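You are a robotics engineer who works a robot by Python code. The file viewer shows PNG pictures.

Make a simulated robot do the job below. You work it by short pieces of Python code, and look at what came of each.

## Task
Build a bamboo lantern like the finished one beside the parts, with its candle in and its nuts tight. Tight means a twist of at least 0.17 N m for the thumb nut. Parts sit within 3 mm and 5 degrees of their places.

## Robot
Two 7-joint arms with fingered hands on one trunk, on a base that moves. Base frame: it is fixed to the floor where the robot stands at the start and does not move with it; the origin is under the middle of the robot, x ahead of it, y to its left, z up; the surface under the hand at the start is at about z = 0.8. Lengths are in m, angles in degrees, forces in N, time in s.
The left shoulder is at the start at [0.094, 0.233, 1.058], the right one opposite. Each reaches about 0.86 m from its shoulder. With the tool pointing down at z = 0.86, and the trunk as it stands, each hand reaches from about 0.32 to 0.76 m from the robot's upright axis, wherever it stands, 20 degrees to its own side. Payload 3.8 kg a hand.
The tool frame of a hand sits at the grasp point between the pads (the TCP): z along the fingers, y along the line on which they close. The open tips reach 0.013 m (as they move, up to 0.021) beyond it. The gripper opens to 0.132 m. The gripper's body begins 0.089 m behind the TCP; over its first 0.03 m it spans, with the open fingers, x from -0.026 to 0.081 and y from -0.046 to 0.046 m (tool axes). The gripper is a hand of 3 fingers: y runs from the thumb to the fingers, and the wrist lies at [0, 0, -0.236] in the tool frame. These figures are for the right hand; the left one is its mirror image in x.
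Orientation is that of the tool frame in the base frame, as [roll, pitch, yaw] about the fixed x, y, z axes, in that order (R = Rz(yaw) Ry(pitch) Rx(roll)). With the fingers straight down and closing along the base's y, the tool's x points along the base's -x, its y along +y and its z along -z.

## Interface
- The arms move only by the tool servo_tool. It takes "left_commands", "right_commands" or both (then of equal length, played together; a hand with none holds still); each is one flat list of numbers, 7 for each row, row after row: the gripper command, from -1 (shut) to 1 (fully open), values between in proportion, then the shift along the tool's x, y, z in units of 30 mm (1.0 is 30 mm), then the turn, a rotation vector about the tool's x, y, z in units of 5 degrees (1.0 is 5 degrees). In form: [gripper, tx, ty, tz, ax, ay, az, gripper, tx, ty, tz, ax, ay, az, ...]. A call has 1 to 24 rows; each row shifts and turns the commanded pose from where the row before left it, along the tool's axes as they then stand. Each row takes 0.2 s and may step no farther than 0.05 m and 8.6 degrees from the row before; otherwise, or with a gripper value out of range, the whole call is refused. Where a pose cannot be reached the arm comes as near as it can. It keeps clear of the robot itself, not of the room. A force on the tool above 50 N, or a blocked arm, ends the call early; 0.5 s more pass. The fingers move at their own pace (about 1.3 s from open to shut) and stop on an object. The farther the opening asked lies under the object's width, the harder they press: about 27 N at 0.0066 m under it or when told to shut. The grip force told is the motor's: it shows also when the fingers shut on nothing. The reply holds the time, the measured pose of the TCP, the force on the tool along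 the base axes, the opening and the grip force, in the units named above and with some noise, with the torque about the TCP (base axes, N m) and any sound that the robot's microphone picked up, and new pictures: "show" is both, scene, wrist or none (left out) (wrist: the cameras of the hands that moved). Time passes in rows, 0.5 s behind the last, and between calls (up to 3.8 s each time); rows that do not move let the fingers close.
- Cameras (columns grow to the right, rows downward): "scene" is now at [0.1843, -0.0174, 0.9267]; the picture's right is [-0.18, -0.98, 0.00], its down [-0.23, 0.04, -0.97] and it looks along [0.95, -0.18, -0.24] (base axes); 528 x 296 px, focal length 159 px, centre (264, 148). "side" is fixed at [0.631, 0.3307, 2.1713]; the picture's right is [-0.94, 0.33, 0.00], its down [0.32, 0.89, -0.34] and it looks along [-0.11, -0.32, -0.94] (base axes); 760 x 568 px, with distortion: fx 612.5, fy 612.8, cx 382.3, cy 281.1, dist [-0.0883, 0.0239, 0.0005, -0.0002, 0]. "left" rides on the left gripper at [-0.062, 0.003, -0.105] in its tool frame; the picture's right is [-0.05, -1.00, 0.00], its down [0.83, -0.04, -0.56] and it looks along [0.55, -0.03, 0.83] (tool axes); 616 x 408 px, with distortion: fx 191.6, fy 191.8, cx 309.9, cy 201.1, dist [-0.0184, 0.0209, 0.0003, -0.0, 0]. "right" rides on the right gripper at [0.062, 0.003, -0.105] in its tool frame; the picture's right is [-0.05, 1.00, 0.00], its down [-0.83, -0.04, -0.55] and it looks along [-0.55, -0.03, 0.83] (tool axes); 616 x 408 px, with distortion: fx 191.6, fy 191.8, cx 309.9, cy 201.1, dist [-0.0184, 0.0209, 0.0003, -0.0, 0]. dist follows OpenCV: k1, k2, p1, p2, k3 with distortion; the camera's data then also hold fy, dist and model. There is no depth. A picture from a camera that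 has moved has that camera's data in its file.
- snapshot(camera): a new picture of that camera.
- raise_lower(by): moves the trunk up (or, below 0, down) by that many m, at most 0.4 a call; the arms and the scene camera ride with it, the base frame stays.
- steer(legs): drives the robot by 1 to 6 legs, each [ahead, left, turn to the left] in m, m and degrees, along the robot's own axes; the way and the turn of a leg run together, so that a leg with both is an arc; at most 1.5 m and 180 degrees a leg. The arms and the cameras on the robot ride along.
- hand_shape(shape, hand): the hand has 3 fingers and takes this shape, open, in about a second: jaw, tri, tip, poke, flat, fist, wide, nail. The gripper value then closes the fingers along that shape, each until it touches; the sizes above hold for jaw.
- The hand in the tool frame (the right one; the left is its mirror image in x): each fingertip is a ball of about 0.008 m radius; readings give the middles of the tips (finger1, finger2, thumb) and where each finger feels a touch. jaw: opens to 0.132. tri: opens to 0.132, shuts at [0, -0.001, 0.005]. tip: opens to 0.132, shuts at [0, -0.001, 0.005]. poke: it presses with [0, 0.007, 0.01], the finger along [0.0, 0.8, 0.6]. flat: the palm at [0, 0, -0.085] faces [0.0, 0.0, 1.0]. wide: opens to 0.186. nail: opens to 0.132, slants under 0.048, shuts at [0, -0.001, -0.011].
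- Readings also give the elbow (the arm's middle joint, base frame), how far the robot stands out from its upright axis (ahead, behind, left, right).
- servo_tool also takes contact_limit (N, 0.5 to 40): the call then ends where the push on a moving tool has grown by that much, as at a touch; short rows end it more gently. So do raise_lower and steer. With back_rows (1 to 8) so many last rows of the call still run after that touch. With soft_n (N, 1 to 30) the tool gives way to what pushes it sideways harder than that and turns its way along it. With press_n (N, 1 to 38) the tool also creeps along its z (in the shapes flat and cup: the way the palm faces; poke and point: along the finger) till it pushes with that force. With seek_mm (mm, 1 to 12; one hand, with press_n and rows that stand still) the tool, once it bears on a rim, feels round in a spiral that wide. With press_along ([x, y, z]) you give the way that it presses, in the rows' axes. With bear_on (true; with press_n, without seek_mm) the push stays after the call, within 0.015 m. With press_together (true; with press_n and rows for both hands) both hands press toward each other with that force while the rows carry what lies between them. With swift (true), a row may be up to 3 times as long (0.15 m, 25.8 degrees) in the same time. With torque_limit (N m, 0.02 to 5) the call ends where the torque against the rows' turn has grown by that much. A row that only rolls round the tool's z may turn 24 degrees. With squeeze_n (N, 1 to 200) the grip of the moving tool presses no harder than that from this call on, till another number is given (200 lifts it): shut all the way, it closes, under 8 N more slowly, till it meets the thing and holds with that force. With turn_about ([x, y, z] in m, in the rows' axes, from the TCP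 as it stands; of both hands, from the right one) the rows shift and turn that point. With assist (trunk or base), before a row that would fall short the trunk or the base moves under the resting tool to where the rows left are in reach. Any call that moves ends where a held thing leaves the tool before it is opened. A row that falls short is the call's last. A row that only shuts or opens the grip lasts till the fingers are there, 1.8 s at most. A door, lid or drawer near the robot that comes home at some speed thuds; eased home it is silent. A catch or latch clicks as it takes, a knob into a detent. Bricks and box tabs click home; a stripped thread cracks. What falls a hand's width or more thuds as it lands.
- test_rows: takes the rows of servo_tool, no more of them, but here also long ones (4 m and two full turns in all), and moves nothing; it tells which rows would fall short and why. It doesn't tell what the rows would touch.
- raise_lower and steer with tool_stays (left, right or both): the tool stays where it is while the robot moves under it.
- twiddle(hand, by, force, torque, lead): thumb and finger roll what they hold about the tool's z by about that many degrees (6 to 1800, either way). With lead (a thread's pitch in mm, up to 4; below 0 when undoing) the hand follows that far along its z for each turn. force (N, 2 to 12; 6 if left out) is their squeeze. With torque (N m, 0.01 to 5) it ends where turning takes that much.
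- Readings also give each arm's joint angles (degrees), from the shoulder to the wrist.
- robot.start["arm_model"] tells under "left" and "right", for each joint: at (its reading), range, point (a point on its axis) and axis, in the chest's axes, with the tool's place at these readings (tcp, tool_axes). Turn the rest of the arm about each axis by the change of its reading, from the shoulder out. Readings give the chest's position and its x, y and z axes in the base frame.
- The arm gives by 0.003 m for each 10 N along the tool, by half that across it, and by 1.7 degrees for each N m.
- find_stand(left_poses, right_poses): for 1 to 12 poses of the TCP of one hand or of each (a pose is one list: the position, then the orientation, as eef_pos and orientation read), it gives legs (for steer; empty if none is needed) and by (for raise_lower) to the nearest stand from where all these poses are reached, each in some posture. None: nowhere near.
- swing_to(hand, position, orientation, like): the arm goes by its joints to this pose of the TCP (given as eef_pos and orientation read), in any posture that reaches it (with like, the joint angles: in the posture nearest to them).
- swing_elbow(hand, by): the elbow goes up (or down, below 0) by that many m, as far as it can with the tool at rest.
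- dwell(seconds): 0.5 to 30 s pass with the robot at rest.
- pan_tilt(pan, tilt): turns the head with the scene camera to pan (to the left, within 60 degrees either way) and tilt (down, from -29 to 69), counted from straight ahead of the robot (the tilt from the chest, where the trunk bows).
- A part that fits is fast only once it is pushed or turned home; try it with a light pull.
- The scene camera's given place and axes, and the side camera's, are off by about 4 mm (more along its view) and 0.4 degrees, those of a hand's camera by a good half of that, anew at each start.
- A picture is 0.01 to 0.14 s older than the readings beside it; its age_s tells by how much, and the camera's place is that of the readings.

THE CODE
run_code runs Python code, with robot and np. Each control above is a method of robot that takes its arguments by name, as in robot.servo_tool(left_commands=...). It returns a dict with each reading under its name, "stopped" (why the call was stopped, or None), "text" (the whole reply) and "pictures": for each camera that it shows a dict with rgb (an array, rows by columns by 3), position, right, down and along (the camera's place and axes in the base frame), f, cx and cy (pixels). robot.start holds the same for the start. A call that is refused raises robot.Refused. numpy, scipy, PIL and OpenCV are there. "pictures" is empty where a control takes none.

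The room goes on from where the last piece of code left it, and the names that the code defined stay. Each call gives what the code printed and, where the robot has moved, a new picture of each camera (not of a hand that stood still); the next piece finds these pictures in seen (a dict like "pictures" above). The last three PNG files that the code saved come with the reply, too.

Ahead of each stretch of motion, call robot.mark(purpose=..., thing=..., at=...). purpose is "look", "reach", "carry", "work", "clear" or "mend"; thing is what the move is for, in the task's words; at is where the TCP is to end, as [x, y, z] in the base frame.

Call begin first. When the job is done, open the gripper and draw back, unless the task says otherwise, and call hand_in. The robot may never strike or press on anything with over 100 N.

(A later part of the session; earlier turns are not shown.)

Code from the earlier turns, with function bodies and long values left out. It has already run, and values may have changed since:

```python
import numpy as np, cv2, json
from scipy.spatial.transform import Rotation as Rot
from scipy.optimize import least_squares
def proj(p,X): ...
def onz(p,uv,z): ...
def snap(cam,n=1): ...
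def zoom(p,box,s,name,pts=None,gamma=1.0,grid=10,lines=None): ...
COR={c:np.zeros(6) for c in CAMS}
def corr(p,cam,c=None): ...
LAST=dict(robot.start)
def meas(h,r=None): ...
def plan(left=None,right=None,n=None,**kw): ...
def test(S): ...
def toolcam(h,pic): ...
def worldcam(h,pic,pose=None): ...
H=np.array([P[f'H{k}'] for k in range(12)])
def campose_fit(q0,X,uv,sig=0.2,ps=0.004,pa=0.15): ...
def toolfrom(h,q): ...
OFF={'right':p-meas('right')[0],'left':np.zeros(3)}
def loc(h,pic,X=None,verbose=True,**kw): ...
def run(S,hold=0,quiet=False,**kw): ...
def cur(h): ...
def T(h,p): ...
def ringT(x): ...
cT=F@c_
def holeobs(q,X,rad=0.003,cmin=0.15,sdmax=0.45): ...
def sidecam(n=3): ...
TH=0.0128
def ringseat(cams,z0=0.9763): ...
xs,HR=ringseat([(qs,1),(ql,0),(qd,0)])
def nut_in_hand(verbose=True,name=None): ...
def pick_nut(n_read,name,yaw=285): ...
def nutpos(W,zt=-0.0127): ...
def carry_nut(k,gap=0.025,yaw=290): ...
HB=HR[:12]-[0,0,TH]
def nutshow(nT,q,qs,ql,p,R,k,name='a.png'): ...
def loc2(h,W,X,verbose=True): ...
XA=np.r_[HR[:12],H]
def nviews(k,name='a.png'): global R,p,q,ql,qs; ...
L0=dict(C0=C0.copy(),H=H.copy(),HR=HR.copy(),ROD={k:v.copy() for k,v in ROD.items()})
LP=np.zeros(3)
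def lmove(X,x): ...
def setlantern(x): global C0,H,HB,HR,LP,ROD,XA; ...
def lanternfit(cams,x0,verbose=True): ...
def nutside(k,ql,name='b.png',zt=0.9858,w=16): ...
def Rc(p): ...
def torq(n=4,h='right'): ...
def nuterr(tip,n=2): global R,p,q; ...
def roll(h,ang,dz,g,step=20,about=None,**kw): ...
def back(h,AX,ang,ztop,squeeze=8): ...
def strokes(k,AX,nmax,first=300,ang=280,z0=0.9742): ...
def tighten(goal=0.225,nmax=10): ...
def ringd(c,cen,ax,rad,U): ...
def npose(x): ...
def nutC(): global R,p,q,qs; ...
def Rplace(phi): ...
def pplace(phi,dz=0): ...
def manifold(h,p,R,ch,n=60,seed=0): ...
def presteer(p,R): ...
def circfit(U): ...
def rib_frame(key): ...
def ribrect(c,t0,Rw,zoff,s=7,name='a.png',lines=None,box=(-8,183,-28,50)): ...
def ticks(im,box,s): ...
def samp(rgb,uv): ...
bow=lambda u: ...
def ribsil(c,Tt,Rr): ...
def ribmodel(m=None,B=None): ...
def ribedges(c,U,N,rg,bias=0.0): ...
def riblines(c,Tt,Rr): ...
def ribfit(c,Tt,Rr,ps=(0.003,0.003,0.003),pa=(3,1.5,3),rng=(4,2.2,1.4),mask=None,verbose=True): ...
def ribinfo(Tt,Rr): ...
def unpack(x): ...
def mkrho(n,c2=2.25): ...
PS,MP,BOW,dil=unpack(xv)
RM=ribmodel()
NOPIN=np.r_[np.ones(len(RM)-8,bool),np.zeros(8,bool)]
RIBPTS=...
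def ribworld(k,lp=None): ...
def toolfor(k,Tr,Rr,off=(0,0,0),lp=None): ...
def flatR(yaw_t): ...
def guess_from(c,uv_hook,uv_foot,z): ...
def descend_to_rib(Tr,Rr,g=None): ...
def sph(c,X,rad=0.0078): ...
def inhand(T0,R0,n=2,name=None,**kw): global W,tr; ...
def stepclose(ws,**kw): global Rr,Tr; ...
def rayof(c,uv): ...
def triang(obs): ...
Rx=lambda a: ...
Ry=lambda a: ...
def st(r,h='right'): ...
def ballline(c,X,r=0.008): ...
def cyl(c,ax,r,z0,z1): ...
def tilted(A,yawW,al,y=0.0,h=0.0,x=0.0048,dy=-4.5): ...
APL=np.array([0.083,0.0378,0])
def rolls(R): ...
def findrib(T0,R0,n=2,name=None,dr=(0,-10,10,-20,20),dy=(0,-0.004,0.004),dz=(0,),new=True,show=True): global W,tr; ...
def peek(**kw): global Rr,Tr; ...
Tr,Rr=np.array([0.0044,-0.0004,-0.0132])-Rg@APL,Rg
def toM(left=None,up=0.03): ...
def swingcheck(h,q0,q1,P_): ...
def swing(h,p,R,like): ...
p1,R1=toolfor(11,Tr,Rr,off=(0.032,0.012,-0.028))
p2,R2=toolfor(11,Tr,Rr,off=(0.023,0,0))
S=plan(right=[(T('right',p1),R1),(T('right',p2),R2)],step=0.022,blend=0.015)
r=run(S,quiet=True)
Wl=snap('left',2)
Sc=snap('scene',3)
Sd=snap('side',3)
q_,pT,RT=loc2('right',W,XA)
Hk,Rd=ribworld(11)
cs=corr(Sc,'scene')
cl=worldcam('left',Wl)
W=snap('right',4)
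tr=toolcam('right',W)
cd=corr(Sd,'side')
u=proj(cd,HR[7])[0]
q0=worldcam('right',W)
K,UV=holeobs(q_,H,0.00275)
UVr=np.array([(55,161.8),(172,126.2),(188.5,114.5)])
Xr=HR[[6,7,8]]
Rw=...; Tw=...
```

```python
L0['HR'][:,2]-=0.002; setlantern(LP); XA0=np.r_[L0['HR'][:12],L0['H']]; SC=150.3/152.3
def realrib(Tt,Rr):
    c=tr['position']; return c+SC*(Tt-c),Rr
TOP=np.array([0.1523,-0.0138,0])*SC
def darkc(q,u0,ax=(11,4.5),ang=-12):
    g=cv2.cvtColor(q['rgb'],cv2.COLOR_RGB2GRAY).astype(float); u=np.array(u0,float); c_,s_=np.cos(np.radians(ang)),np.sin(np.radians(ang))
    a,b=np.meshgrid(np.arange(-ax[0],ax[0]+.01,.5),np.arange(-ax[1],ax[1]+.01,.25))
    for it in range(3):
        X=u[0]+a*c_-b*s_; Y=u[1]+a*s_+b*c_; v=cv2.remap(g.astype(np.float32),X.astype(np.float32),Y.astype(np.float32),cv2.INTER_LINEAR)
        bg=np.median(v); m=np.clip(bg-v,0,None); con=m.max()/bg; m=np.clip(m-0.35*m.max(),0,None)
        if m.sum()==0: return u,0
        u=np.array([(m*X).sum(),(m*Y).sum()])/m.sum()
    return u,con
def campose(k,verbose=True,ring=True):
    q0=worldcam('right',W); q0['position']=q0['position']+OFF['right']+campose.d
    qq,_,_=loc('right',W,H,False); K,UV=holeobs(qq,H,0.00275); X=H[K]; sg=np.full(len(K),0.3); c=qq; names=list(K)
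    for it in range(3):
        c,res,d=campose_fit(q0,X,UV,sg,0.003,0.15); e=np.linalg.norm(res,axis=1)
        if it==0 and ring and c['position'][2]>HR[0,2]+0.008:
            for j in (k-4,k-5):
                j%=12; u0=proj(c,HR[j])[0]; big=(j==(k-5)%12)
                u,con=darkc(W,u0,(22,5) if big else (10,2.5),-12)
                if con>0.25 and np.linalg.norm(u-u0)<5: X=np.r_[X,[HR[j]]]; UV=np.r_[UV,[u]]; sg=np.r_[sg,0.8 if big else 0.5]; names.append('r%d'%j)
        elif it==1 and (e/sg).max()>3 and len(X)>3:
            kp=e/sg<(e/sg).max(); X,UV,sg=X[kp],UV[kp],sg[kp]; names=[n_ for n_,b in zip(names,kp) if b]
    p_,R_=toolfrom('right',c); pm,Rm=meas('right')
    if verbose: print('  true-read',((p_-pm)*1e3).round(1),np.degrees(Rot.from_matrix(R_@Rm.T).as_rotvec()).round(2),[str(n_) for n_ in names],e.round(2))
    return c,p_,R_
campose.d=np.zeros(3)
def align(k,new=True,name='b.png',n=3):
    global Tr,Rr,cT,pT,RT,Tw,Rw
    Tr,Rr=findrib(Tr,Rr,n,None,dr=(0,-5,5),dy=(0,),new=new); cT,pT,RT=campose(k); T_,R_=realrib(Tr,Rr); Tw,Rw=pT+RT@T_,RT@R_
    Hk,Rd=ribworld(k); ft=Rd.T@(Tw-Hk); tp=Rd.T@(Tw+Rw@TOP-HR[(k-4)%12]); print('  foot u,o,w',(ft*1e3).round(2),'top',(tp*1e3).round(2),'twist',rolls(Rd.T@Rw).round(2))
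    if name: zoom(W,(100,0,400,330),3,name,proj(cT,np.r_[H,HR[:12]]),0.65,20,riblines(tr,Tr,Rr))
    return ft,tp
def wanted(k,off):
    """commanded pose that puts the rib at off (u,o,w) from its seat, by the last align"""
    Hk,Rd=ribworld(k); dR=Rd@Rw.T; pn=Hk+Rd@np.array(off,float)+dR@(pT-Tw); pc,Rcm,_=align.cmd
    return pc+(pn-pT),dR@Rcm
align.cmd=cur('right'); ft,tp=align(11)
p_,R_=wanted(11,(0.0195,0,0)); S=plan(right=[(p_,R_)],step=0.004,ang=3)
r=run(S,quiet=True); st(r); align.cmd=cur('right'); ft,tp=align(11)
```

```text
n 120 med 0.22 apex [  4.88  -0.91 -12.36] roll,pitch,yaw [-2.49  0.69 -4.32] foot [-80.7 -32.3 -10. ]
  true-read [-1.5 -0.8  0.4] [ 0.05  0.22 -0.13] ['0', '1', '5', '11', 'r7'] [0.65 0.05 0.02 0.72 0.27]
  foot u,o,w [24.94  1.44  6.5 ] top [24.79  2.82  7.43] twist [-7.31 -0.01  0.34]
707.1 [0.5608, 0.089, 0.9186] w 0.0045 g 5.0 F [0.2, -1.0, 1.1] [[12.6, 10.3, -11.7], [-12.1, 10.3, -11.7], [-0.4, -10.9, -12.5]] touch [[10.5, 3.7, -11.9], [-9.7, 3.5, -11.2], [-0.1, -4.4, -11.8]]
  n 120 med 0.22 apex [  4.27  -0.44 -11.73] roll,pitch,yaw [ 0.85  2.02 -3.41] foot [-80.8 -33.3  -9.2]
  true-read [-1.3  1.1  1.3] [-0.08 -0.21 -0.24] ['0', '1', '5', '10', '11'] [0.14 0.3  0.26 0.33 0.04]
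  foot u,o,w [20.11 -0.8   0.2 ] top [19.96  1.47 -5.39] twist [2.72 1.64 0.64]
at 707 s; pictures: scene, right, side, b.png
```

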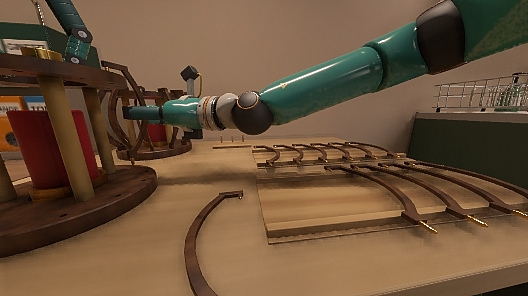

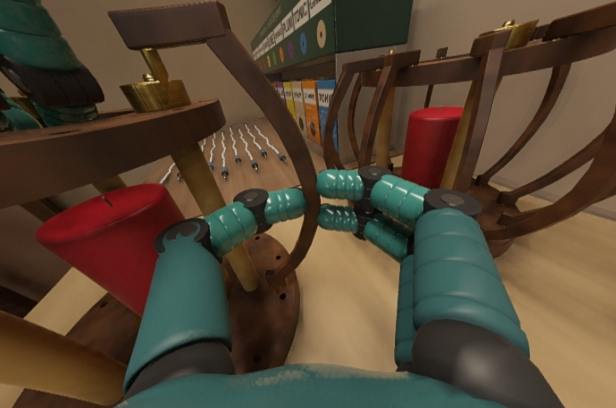

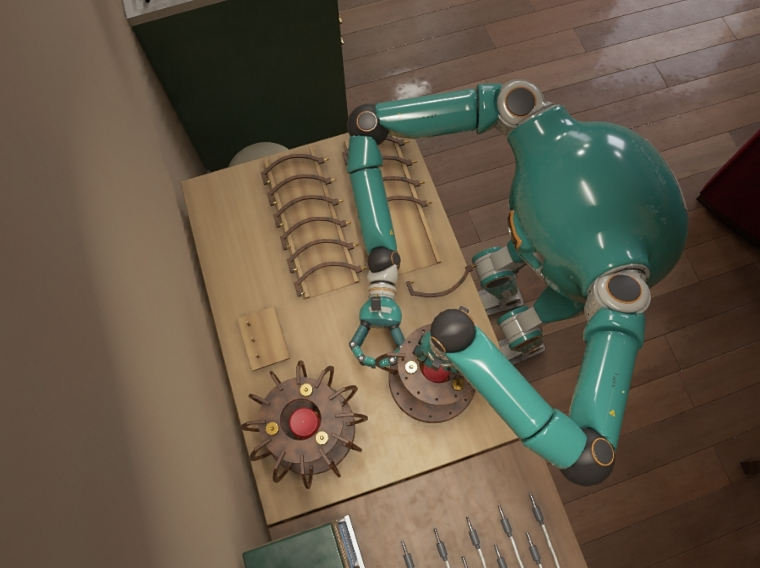

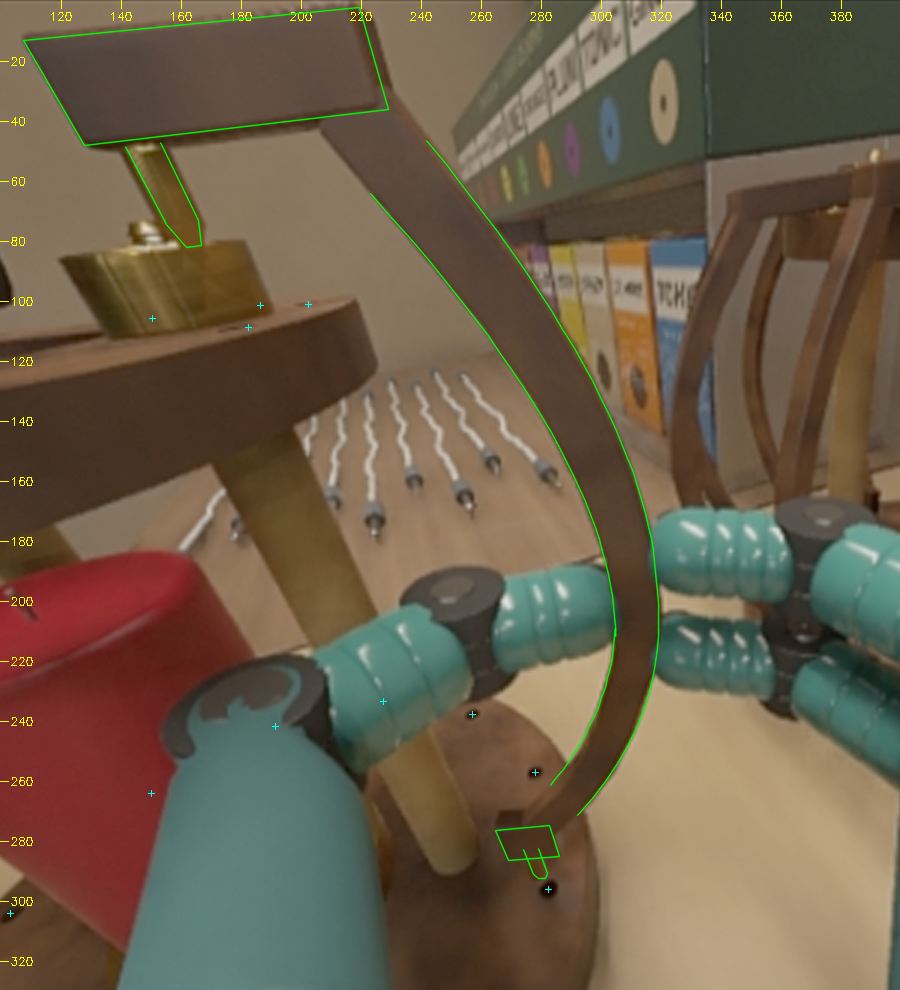

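```python
from PIL import Image
W=snap('right',1); S_=snap('side',1)
Image.fromarray(W['rgb'].astype(np.uint8)).resize((1232,816),Image.LANCZOS).save('w.png')
Image.fromarray(S_['rgb'].astype(np.uint8)).resize((1520,1136),Image.LANCZOS).save('s.png')
print(LAST['text'])
print(RIBPTS.shape, TOP, APL)
```

```text
clock: 707.1
left_eef_pos: [0.443, 0.132, 0.9776]
left_orientation: [-180.0, -0.1, 40.7]
left_ft_force: [-0.3, -0.7, 0.7]
left_torque: [0.01, 0.01, 0.01]
left_gripper_width: 0.0181
left_finger_force: 0.0
left_shape: jaw
left_fingertips: [[-0.0127, 0.0168, 0.0041], [0.0119, 0.0165, 0.0048], [-0.0003, -0.0176, 0.0037]]
left_joint angles: [120.4, 79.6, -64.0, 115.6, -69.0, 101.0, -162.6]
left_elbow: [0.3023, 0.3867, 1.1471]
right_eef_pos: [0.5608, 0.089, 0.9186]
right_orientation: [-96.0, -85.7, -17.1]
right_ft_force: [0.2, -1.0, 1.1]
right_torque: [-0.01, -0.03, 0.0]
right_gripper_width: 0.0045
right_finger_force: 5.0
right_shape: nail
right_fingertips: [[0.0126, 0.0103, -0.0117], [-0.0121, 0.0103, -0.0117], [-0.0004, -0.0109, -0.0125]]
right_touch: [[0.0105, 0.0037, -0.0119], [-0.0097, 0.0035, -0.0112], [-0.0001, -0.0044, -0.0118]]
right_joint angles: [107.7, 43.9, -92.3, 101.4, -56.9, -25.1, -124.1]
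right_elbow: [0.409, -0.4, 1.0282]
right joints allow a turn about the tool's z of: [360.0, -80.0]
trunk travel left (down, up): [-0.356, 0.125]
robot x, y, heading: [0.0008, -0.0777, 0.4]
stands out: [0.603, 0.28, 0.53, 0.388]
chest position: [0.0495, -0.0804, 1.055]
chest axes: [[0.8774, 0.003, -0.4798], [-0.0033, 1.0, 0.0001], [0.4798, 0.0015, 0.8774]]
head pan, tilt: [-10.6, 13.7]
(9, 3) [ 0.1503 -0.0136  0.    ] [0.083  0.0378 0.    ]
at 707 s; pictures: w.png, s.png
```

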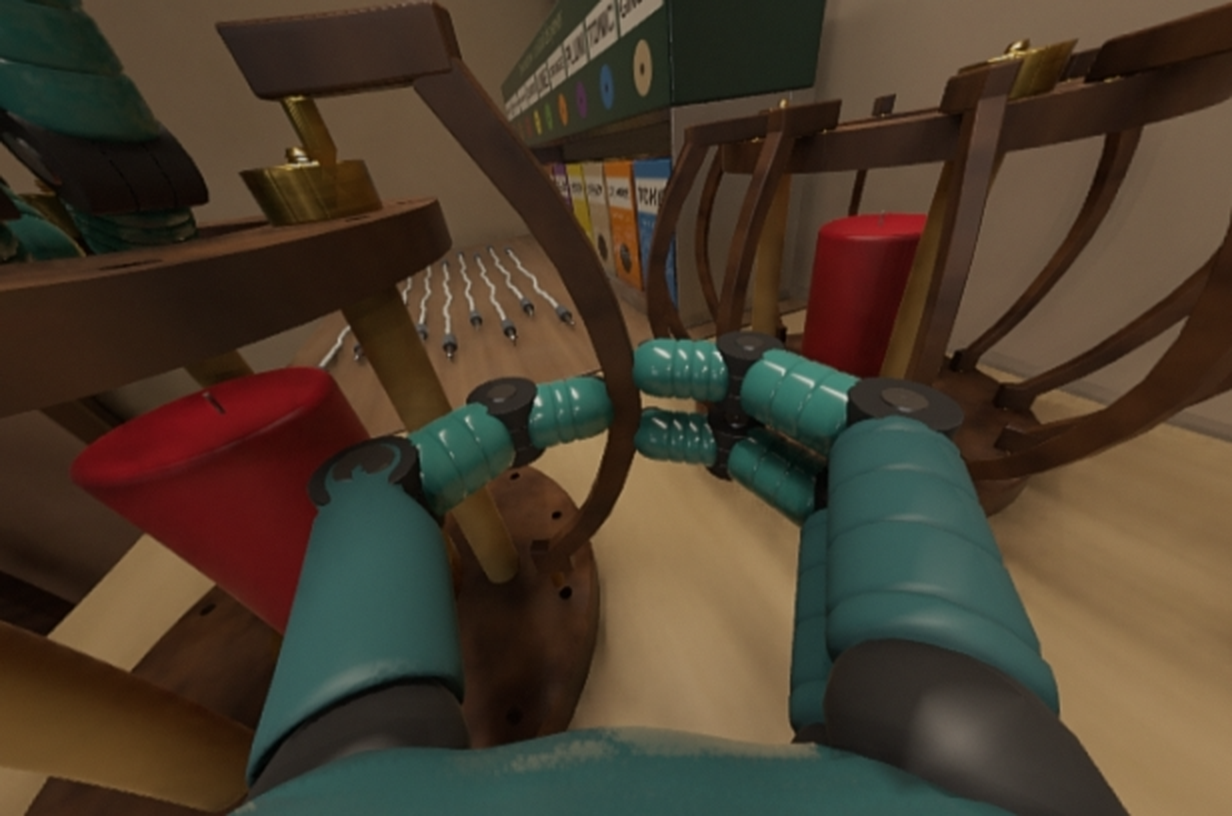

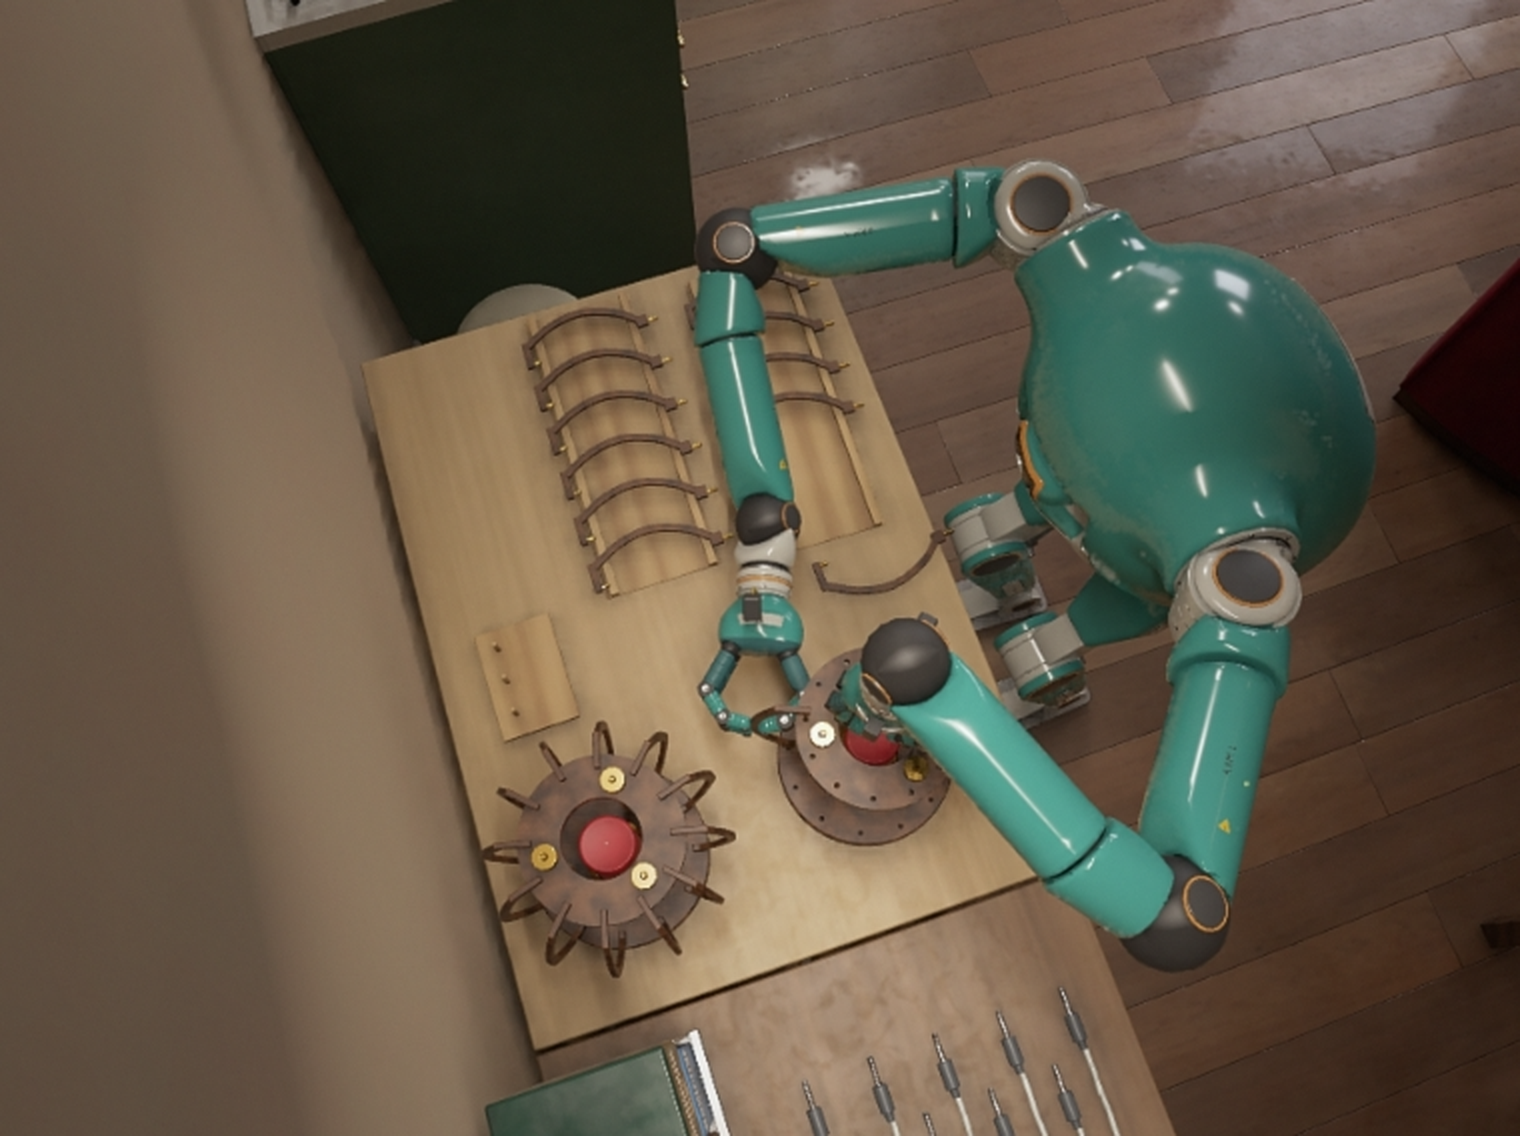

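```python
print(MP)
align.cmd=cur('right')
ft,tp=align(11)
S_=corr(snap('side',4),'side')
Hk,Rd=ribworld(11)
def hookbox(Tw_,Rw_):
    e=MP['htop']*SC
    return Tw_+np.array([[e,MP['hin']*SC,2.9],[e,MP['hout']*SC,2.9],[e,MP['hout']*SC,-2.9],[e,MP['hin']*SC,-2.9],[e,MP['hin']*SC,2.9]])*1e-3@Rw_.T
u=proj(S_,HR[7])[0]
zoom(S_,(u[0]-25,u[1]-22,u[0]+25,u[1]+22),18,'s.png',proj(S_,HR[:12]),0.7,10,[proj(S_,hookbox(Tw,Rw))])
```

```text
{'hin': np.float64(-18.4497791697976), 'hout': np.float64(16.955662739745105), 'htop': np.float64(160.15384510588856), 'fin': np.float64(-5.799937004637087), 'fout': np.float64(8.377053307168977), 'tb': np.float64(2.8969932757437844), 'tw': np.float64(2.90030151219453), 'bw': np.float64(4.142035168915727), 'pr': np.float64(2.2)}
  n 116 med 0.16 apex [  5.21  -0.59 -12.4 ] roll,pitch,yaw [-0.12  1.68 -3.76] foot [-80.1 -32.9  -9.8]
  true-read [-1.3  1.1  1.3] [-0.07 -0.18 -0.22] ['0', '1', '5', '10', '11'] [0.15 0.29 0.23 0.35 0.02]
  foot u,o,w [20.77 -0.33 -0.34] top [20.57  0.99 -4.68] twist [1.8  1.22 0.32]
at 707 s; pictures: b.png, s.png
```

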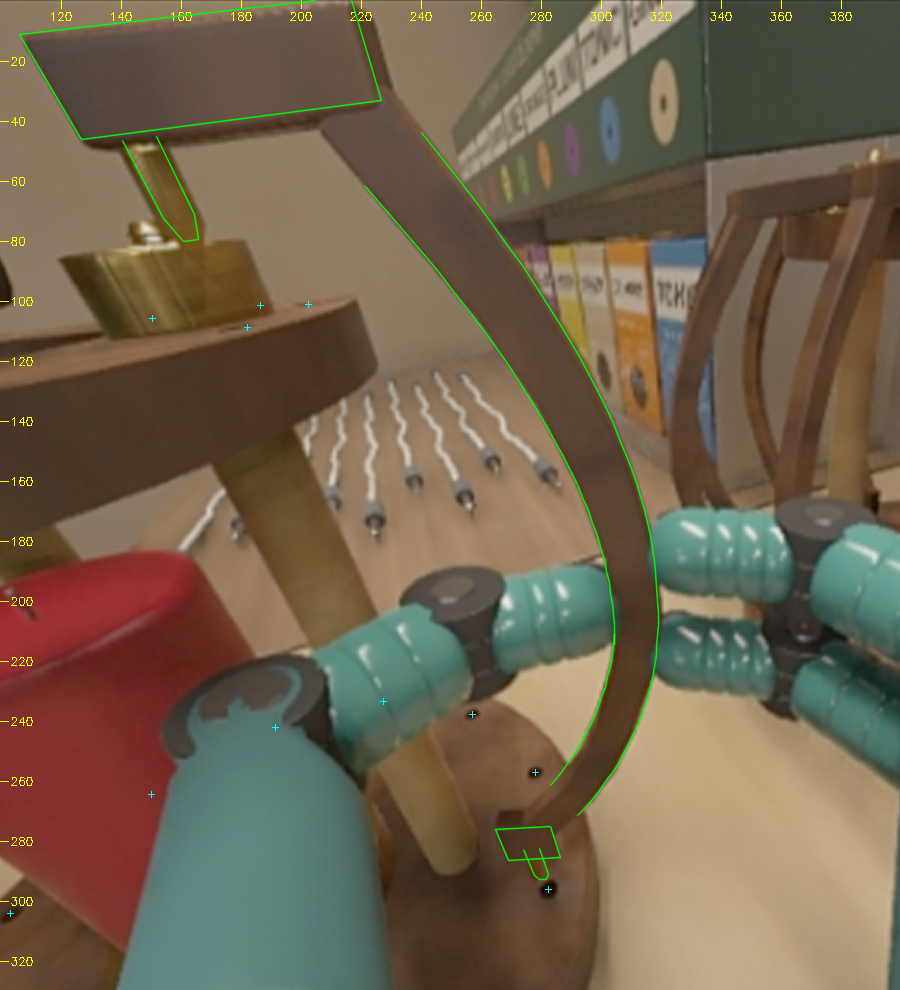

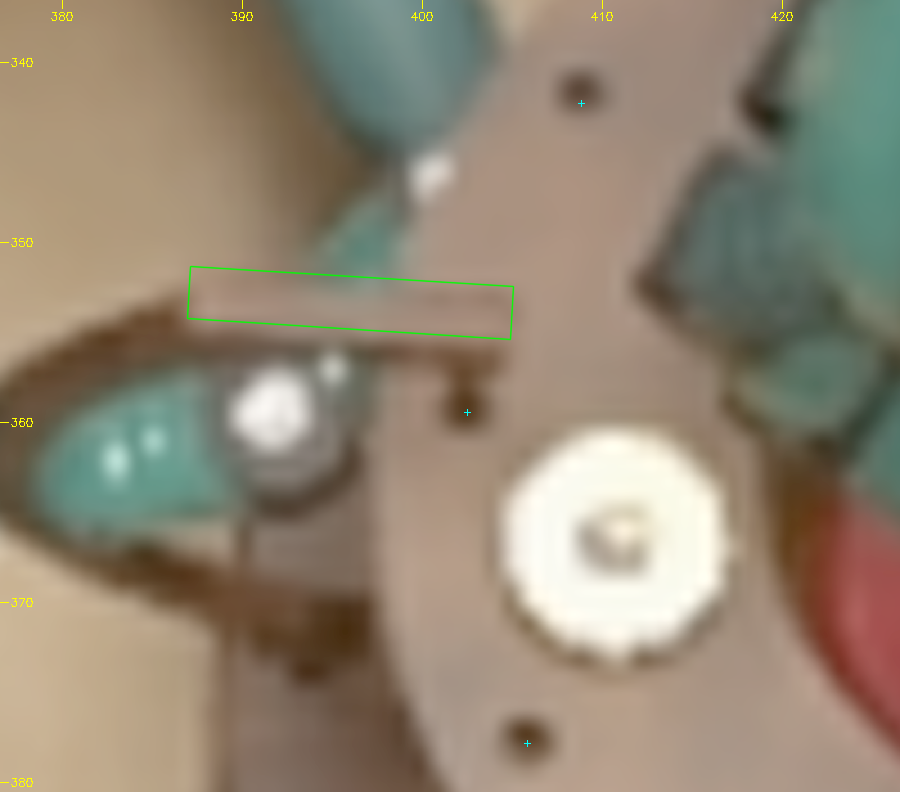

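```python
from scipy.ndimage import map_coordinates
from scipy.special import erf
def sidehook(Sc,Tw_,Rw_,os_=np.arange(-15,15.1,3),verbose=True,sig=0.62):
    """w offset (mm) of the hook against the pose Tw_,Rw_, from side camera"""
    img=Sc['rgb'].astype(float); e=MP['htop']*SC; b=150.3; ws=np.arange(-9,12.01,0.5)
    v=Rw_.T@(Sc['position']-(Tw_+Rw_@[e*1e-3,0,0])); sl=v[2]/v[0]; sg=np.sign(sl)
    mmpp=1/np.linalg.norm(proj(Sc,Tw_+Rw_@[e*1e-3,0,0.001])[0]-proj(Sc,Tw_+Rw_@[e*1e-3,0,0])[0])
    prof=[]
    for o in os_:
        U=proj(Sc,Tw_+np.c_[np.full(len(ws),e),np.full(len(ws),o),ws*sg]*1e-3@Rw_.T)
        prof.append(np.stack([map_coordinates(img[...,c],[U[:,1],U[:,0]],order=3) for c in range(3)],1))
    prof=np.array(prof); s=sig*mmpp; Fi=lambda x:0.5*(1+erf(x/s/2**0.5)); ds=np.arange(-6,6.01,0.1); cost=np.zeros((len(os_),len(ds)))
    for j,d in enumerate(ds):
        e1,e2,e3=d-2.9,d+2.9,d+2.9+(e-b)*abs(sl); w=np.exp(-0.5*((ws-d-1)/5.5)**2)
        A=np.c_[1-Fi(ws-e1),Fi(ws-e1)-Fi(ws-e2),Fi(ws-e2)-Fi(ws-e3),Fi(ws-e3)]
        for i in range(len(os_)):
            y=prof[i]-A[:,1:2]*sidehook.top-A[:,2:3]*sidehook.side; B=A[:,[0,3]]
            x=np.linalg.lstsq(B*w[:,None],y*w[:,None],rcond=None)[0]; cost[i,j]=(((y-B@x)*w[:,None])**2).sum()/(w**2).sum()
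    per=ds[cost.argmin(1)]*sg; d=ds[np.sqrt(cost).sum(0).argmin()]*sg
    if verbose: print('  side hook dw %.2f'%d,per.round(1),np.sqrt(cost.min(1)).round(0))
    sidehook.prof=prof
    return d,per
sidehook.top=np.array([150,120,105.]); sidehook.side=np.array([50,28,15.])
S_=corr(snap('side',6),'side')
x=lanternfit([(S_,XA0[:12])],LP); x=lanternfit([(S_,XA0)],LP); print(LP)
sidehook(S_,Tw,Rw)
np.set_printoptions(linewidth=220)
print(sidehook.prof[:,::2,0].round(0).astype(int)); print(sidehook.prof[:,20,:].round(0))
```

```text
lantern [-22.48  16.54 -11.6 ] [7] med res 0.21
lantern [-22.29  17.03 -11.76] [14] med res 0.18
[-22.0777  17.3    -11.5281]
  side hook dw 1.20 [1.4 1.1 1.4 1.1 1.3 0.7 1.5 2.3 1.  1.1 1.3] [17. 16. 16. 16. 11. 20. 14. 28. 28. 13. 11.]
[[143 142 142 143 146 148 140 128 125 132 141 142 131 110  92  83  84  88  83  71  65  73]
 [144 144 144 143 145 147 144 135 129 132 138 140 129 105  85  80  85  92  92  83  78  85]
 [140 140 139 138 139 142 140 131 125 128 135 139 131 110  95  97 110 125 134 133 132 132]
 [ 88  99 109 112 113 114 116 118 121 126 132 136 127 100  77  80  98 113 122 123 123 124]
 [ 73  69  68  68  72  83  97 110 119 126 132 137 132 104  71  61  67  73  75  75  76  77]
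 [ 79  77  74  71  71  73  81  95 114 127 133 132 122 104  94 112 145 146 116  91  84  85]
 [ 72  74  79  84  88  90  92 100 117 130 133 132 126 107  82  72  84  98 110 123 138 151]
 [ 96  98  99 101 104 106 107 112 122 130 133 133 127 111  85  75  96 137 185 221 234 230]
 [115 117 119 120 123 125 125 126 130 135 139 136 123 103  82  72  79 100 131 168 205 233]
 [132 133 134 136 138 139 136 131 131 135 141 141 125 101  81  71  73  79  80  81  86  93]
 [142 142 143 143 145 146 146 144 143 143 145 145 132 109  86  70  65  69  77  86  86  82]]
[[141. 112.  94.]
 [138. 109.  92.]
 [135. 109.  92.]
 [132. 109.  93.]
 [132. 112.  97.]
 [133. 115.  98.]
 [133. 112.  96.]
 [133. 109.  92.]
 [139. 112.  94.]
 [141. 112.  94.]
 [145. 115.  95.]]
at 707 s; pictures: none, as the robot has not moved
```

```python
L_=snap('left',2); Image.fromarray(zoom(L_,(0,0,616,408),2,None,None,0.7,50)).save('a.png')
Sc_=snap('scene',2); Image.fromarray(zoom(Sc_,(100,60,330,240),4,None,None,0.7,20)).save('b.png')
u=proj(S_,H[11])[0]
zoom(S_,(u[0]-25,u[1]-30,u[0]+25,u[1]+14),18,'s.png',proj(S_,H),0.6,10,riblines(S_,S_['position']+(Tw-S_['position'])/SC,Rw))
```

```text
at 707 s; pictures: a.png, b.png, s.png
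```

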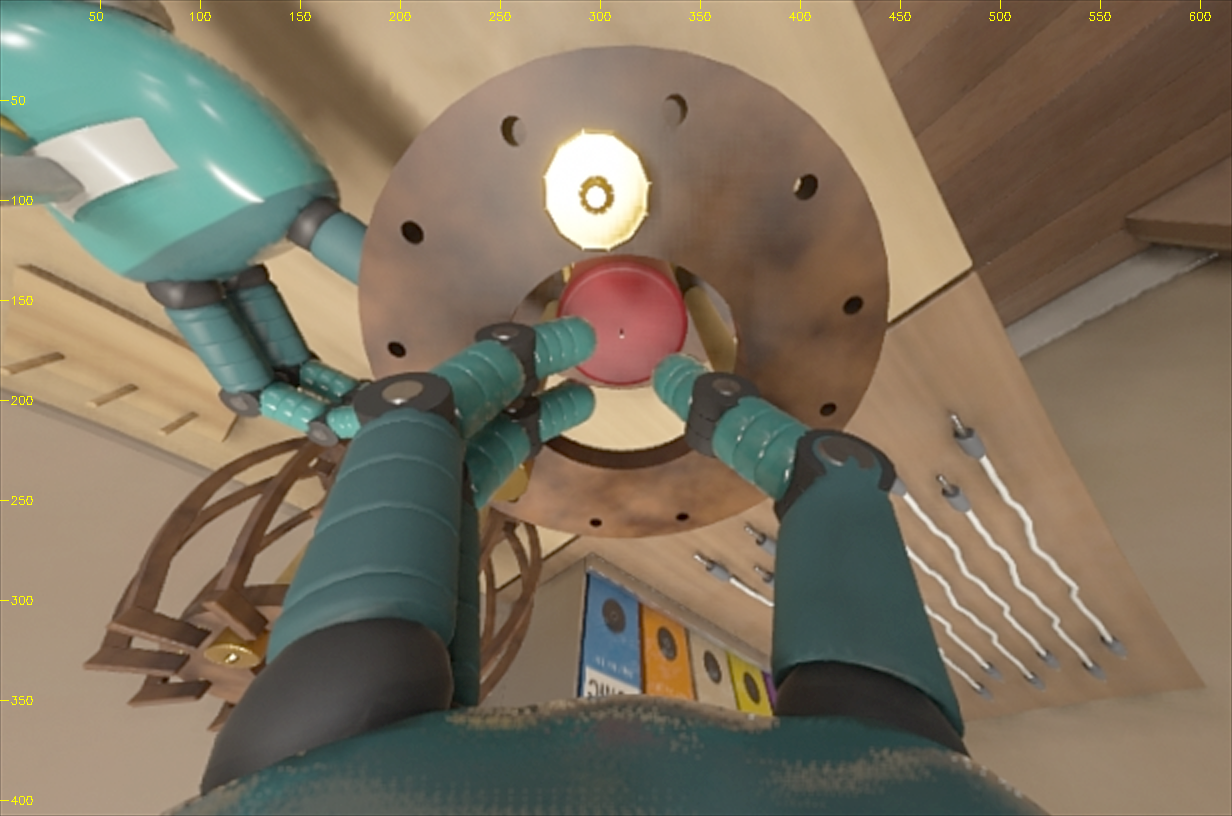

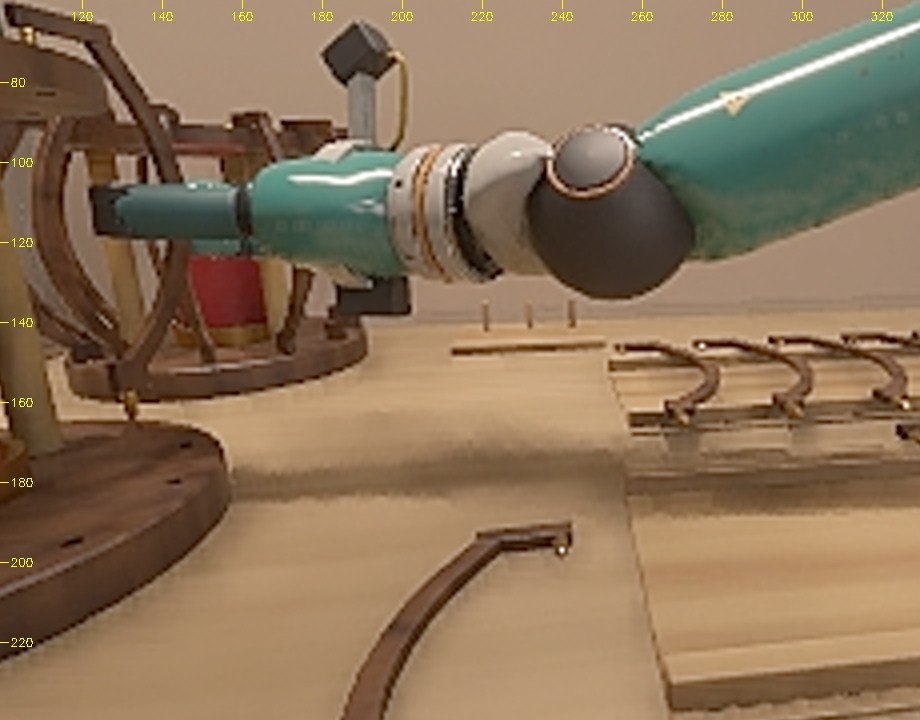

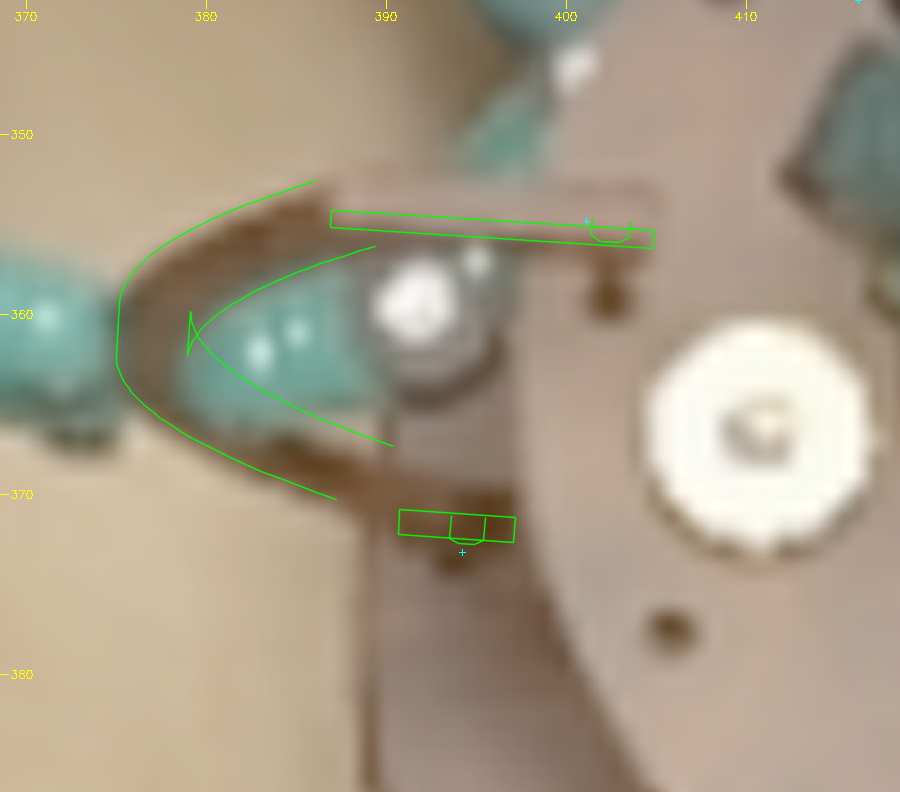

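```python
SC=1.0
def align2(k,n=3,name='b.png',side=True,**kw):
    """align, with the hook's sideways place taken from the side camera as well"""
    global Tw,Rw,S_
    align.cmd=cur('right'); ft,tp=align(k,name=name,n=n,**kw)
    if side:
        S_=corr(snap('side',4),'side'); Hk,Rd=ribworld(k)
        K,UV=holeobs(S_,HR[:12],0.00275); d=np.median(onz(S_,UV,HR[0,2])-HR[K],0)@Rd[:,2]*1e3
        dw,per=sidehook(S_,Tw,Rw); align2.dw=dw-d; print('  ring shift %.2f -> top w %.2f'%(d,tp[2]*1e3+dw-d))
    return ft,tp
def tiltfix(dt,df=0.0):
    """move the estimate's top by dt and its foot by df (mm, along w)"""
    global Tw,Rw
    Tw=Tw+Rw[:,2]*df*1e-3; Rw=Rw@Ry(-np.degrees((dt-df)/152.3))
TOP=np.array([0.1523,-0.0136,0])
ft,tp=align2(11)
Hk,Rd=ribworld(11); tiltfix(0.7*align2.dw,0.0); print((Rd.T@(Tw-Hk)*1e3).round(2),(Rd.T@(Tw+Rw@TOP-HR[7])*1e3).round(2))
p,R=wanted(11,(0.017,0,0)); print((p-cur('right')[0])*1e3,np.degrees(Rot.from_matrix(R@cur('right')[1].T).as_rotvec()))
```

```text
n 119 med 0.24 apex [  4.22  -0.43 -11.79] roll,pitch,yaw [ 0.81  2.07 -3.37] foot [-80.8 -33.3  -9.2]
  true-read [-1.3  1.2  1.2] [-0.07 -0.19 -0.22] ['0', '1', '5', '10', '11'] [0.15 0.29 0.24 0.35 0.03]
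  foot u,o,w [18.17 -1.51  1.53] top [20.03  0.99 -4.23] twist [2.69 1.69 0.71]
  side hook dw 0.60 [ 0.9  0.7  0.7  0.5  0.7 -0.2  0.7  1.2  0.5  0.3  0.5] [18. 16. 18. 13. 10. 27. 13. 18. 26. 13. 10.]
  ring shift -0.68 -> top w -2.95
[18.17 -1.51  1.53] [20.05  0.95 -3.33]
[ 0.2715 -1.8115 -0.9268] [-1.523  -0.1035 -2.7068]
at 707 s; pictures: b.png
```

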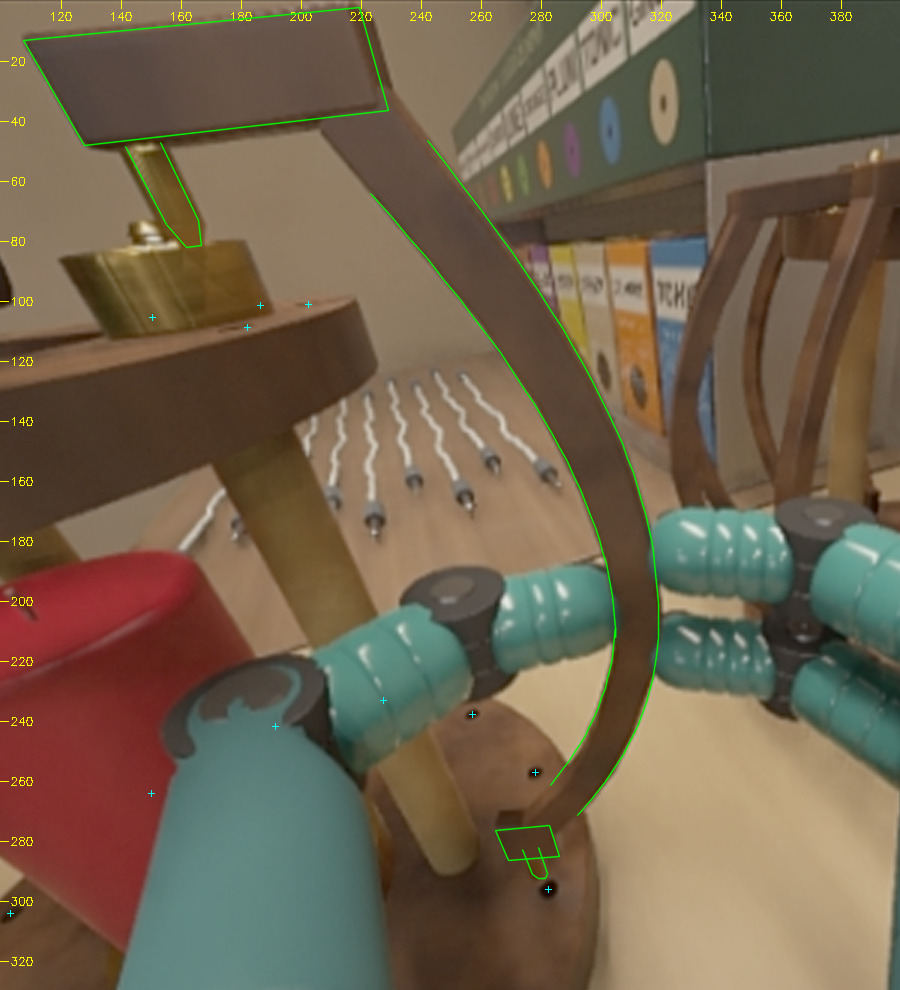

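```python
W=snap('right',8); tr=toolcam('right',W)
def stretch(p,hi=110):
    return np.clip(p['rgb'].astype(float)*255/hi,0,255).astype(np.uint8)
a=zoom(stretch(W),(255,255,305,305),13,None,None,0.8,10); b=zoom(stretch(W),(255,255,305,305),13,None,proj(cT,H),0.8,10,riblines(tr,Tr,Rr))
Image.fromarray(np.hstack([a,b])).save('a.png')
a=zoom(stretch(W,160),(130,40,210,120),8,None,None,0.8,10); b=zoom(stretch(W,160),(130,40,210,120),8,None,proj(cT,HR[:12]),0.8,10,riblines(tr,Tr,Rr))
Image.fromarray(np.hstack([a,b])).save('b.png')
print(RM[:,:].round(1)[::6]); print(NOPIN.sum(),len(NOPIN))
```

```text
[[ 17.4  16.1  -0.6   0.8   2.9]
 [ 26.7  22.8  -0.6   0.8   2.9]
 [ 36.   28.6  -0.5   0.9   2.9]
 [ 45.3  33.3  -0.4   0.9   2.9]
 [ 54.7  37.   -0.3   0.9   2.9]
 [ 64.1  39.6  -0.2   1.    2.9]
 [ 72.   41.   -0.1   1.    2.9]
 [ 79.8  41.7  -0.    1.    2.9]
 [ 87.7  41.7   0.    1.    2.9]
 [ 95.5  41.    0.1   1.    2.9]
 [103.4  39.6   0.2   1.    2.9]
 [111.2  37.7   0.3   1.    2.9]
 [119.   35.1   0.4   0.9   2.9]
 [126.7  31.9   0.4   0.9   2.9]
 [134.4  28.1   0.5   0.9   2.9]
 [142.1  23.8   0.5   0.9   2.9]
 [149.8  18.9   0.6   0.8   2.9]
 [  0.    6.5  -1.    0.    2.9]
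 [ 12.   -5.8   0.   -1.    2.9]
 [160.2 -13.5   1.    0.    2.9]
 [160.2   1.5   1.    0.    2.9]
 [152.3  -9.   -1.    0.    2.9]
 [152.3   6.   -1.    0.    2.9]
 [158.5 -18.4   0.   -1.    2.9]
 [159.   17.    0.    1.    2.9]
 [148.5 -16.    0.   -1.    0.3]]
145 153
at 707 s; pictures: a.png, b.png
```

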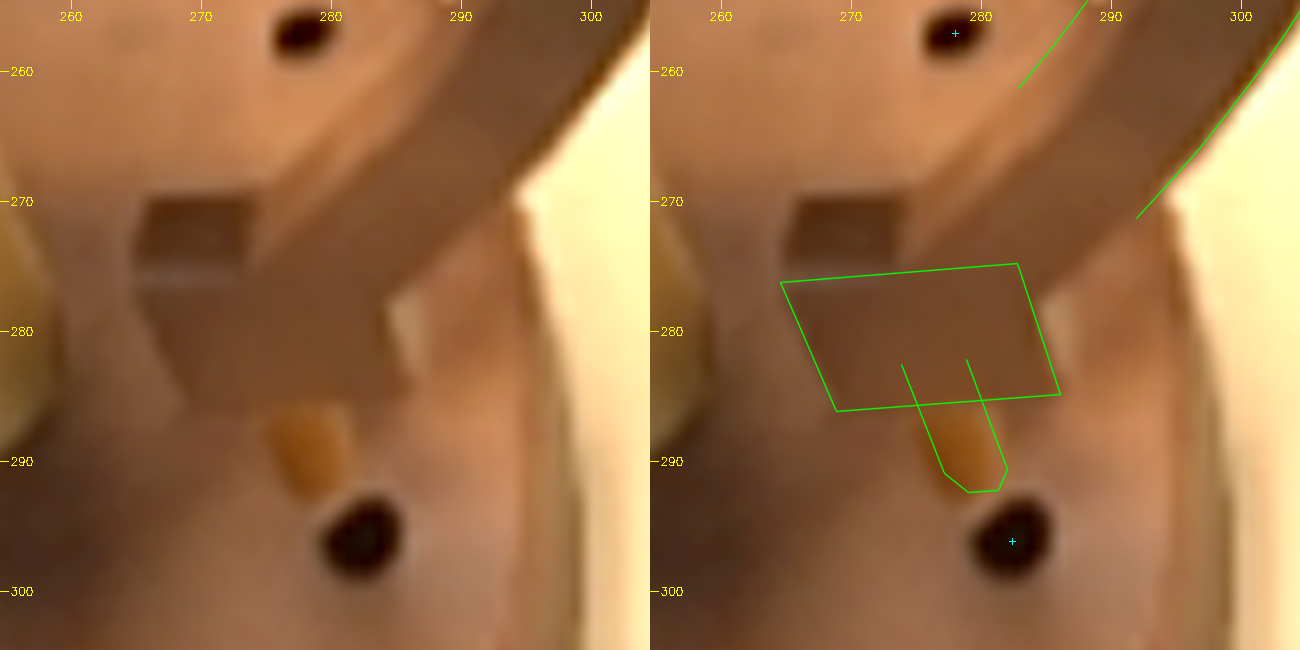

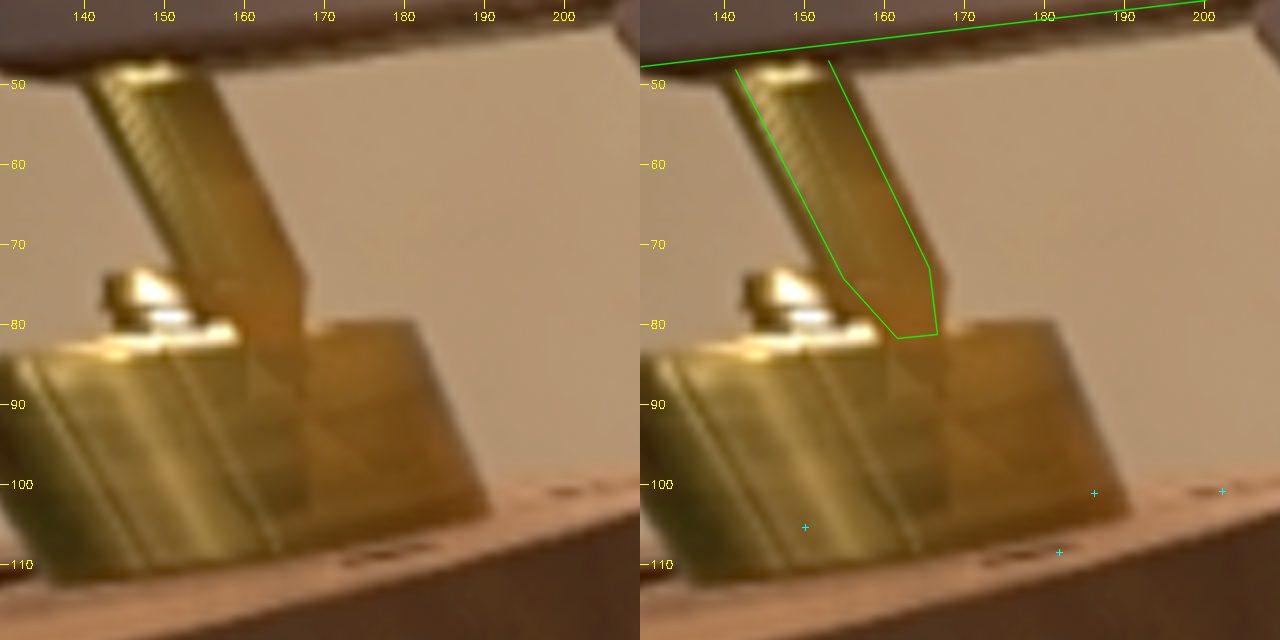

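```python
def ringhole(k,c,pic,verbose=True):
    """where the ring's hole shows in the hand camera: returns (du, do) in mm against the model"""
    X=HR[(k-4)%12]; Hk,Rd=ribworld(k); g=pic['rgb'].astype(float).mean(2); best=[]
    os_=np.arange(-3,3.01,0.1); us=np.arange(-0.8,0.81,0.05); sc=np.zeros((len(os_),len(us)))
    a=np.linspace(-1.9,1.9,9); ends=np.r_[-4.6,-4,-3.4,3.4,4,4.6]
    v=X-c['position']; v[2]=0; v/=np.linalg.norm(v); lat=np.array([v[1],-v[0],0])
    for i,o in enumerate(os_):
        for j,u in enumerate(us):
            Xc=X+Rd@[u*1e-3,o*1e-3,0]
            Ui=proj(c,Xc+np.outer(a,lat)*1e-3); Ue=proj(c,Xc+np.outer(ends,lat)*1e-3)
            f=lambda U:map_coordinates(g,[U[:,1],U[:,0]],order=1).mean()
            fi=f(Ui); sc[i,j]=min(f(Ue[:3]),f(Ue[3:]),f(Ui+[0,-1.7]),f(Ui+[0,1.7]))-fi
    i,j=np.unravel_index(sc.argmax(),sc.shape); w=np.clip(sc[:,j]-0.6*sc.max(),0,None); o=(w*os_).sum()/w.sum()
    if verbose: print('  ring hole du %.2f do %.2f contrast %.1f cam above ring %.1f'%(us[j],o,sc.max(),(c['position'][2]-X[2])*1e3),proj(c,X+Rd@[us[j]*1e-3,o*1e-3,0]).round(1))
    return us[j],o,sc.max()
cT,pT,RT=campose(11,ring=False)
ringhole(11,cT,W); ringhole(0,cT,W)
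v=Rd.T@(HR[7]-cT['position']); print(v*1e3)
```

```text
true-read [-1.3  1.2  1.2] [-0.08 -0.19 -0.22] ['0', '1', '5', '10', '11'] [0.16 0.31 0.26 0.4  0.02]
code222:13: RuntimeWarning: invalid value encountered in scalar divide
  i,j=np.unravel_index(sc.argmax(),sc.shape); w=np.clip(sc[:,j]-0.6*sc.max(),0,None); o=(w*os_).sum()/w.sum()
  ring hole du 0.00 do nan contrast -0.4 cam above ring 6.3 [[nan nan]]
  ring hole du 0.25 do -0.39 contrast 9.0 cam above ring 6.3 [[201.4 100.6]]
[ -6.2675 -60.7695  90.2841]
at 707 s; pictures: none, as the robot has not moved
```

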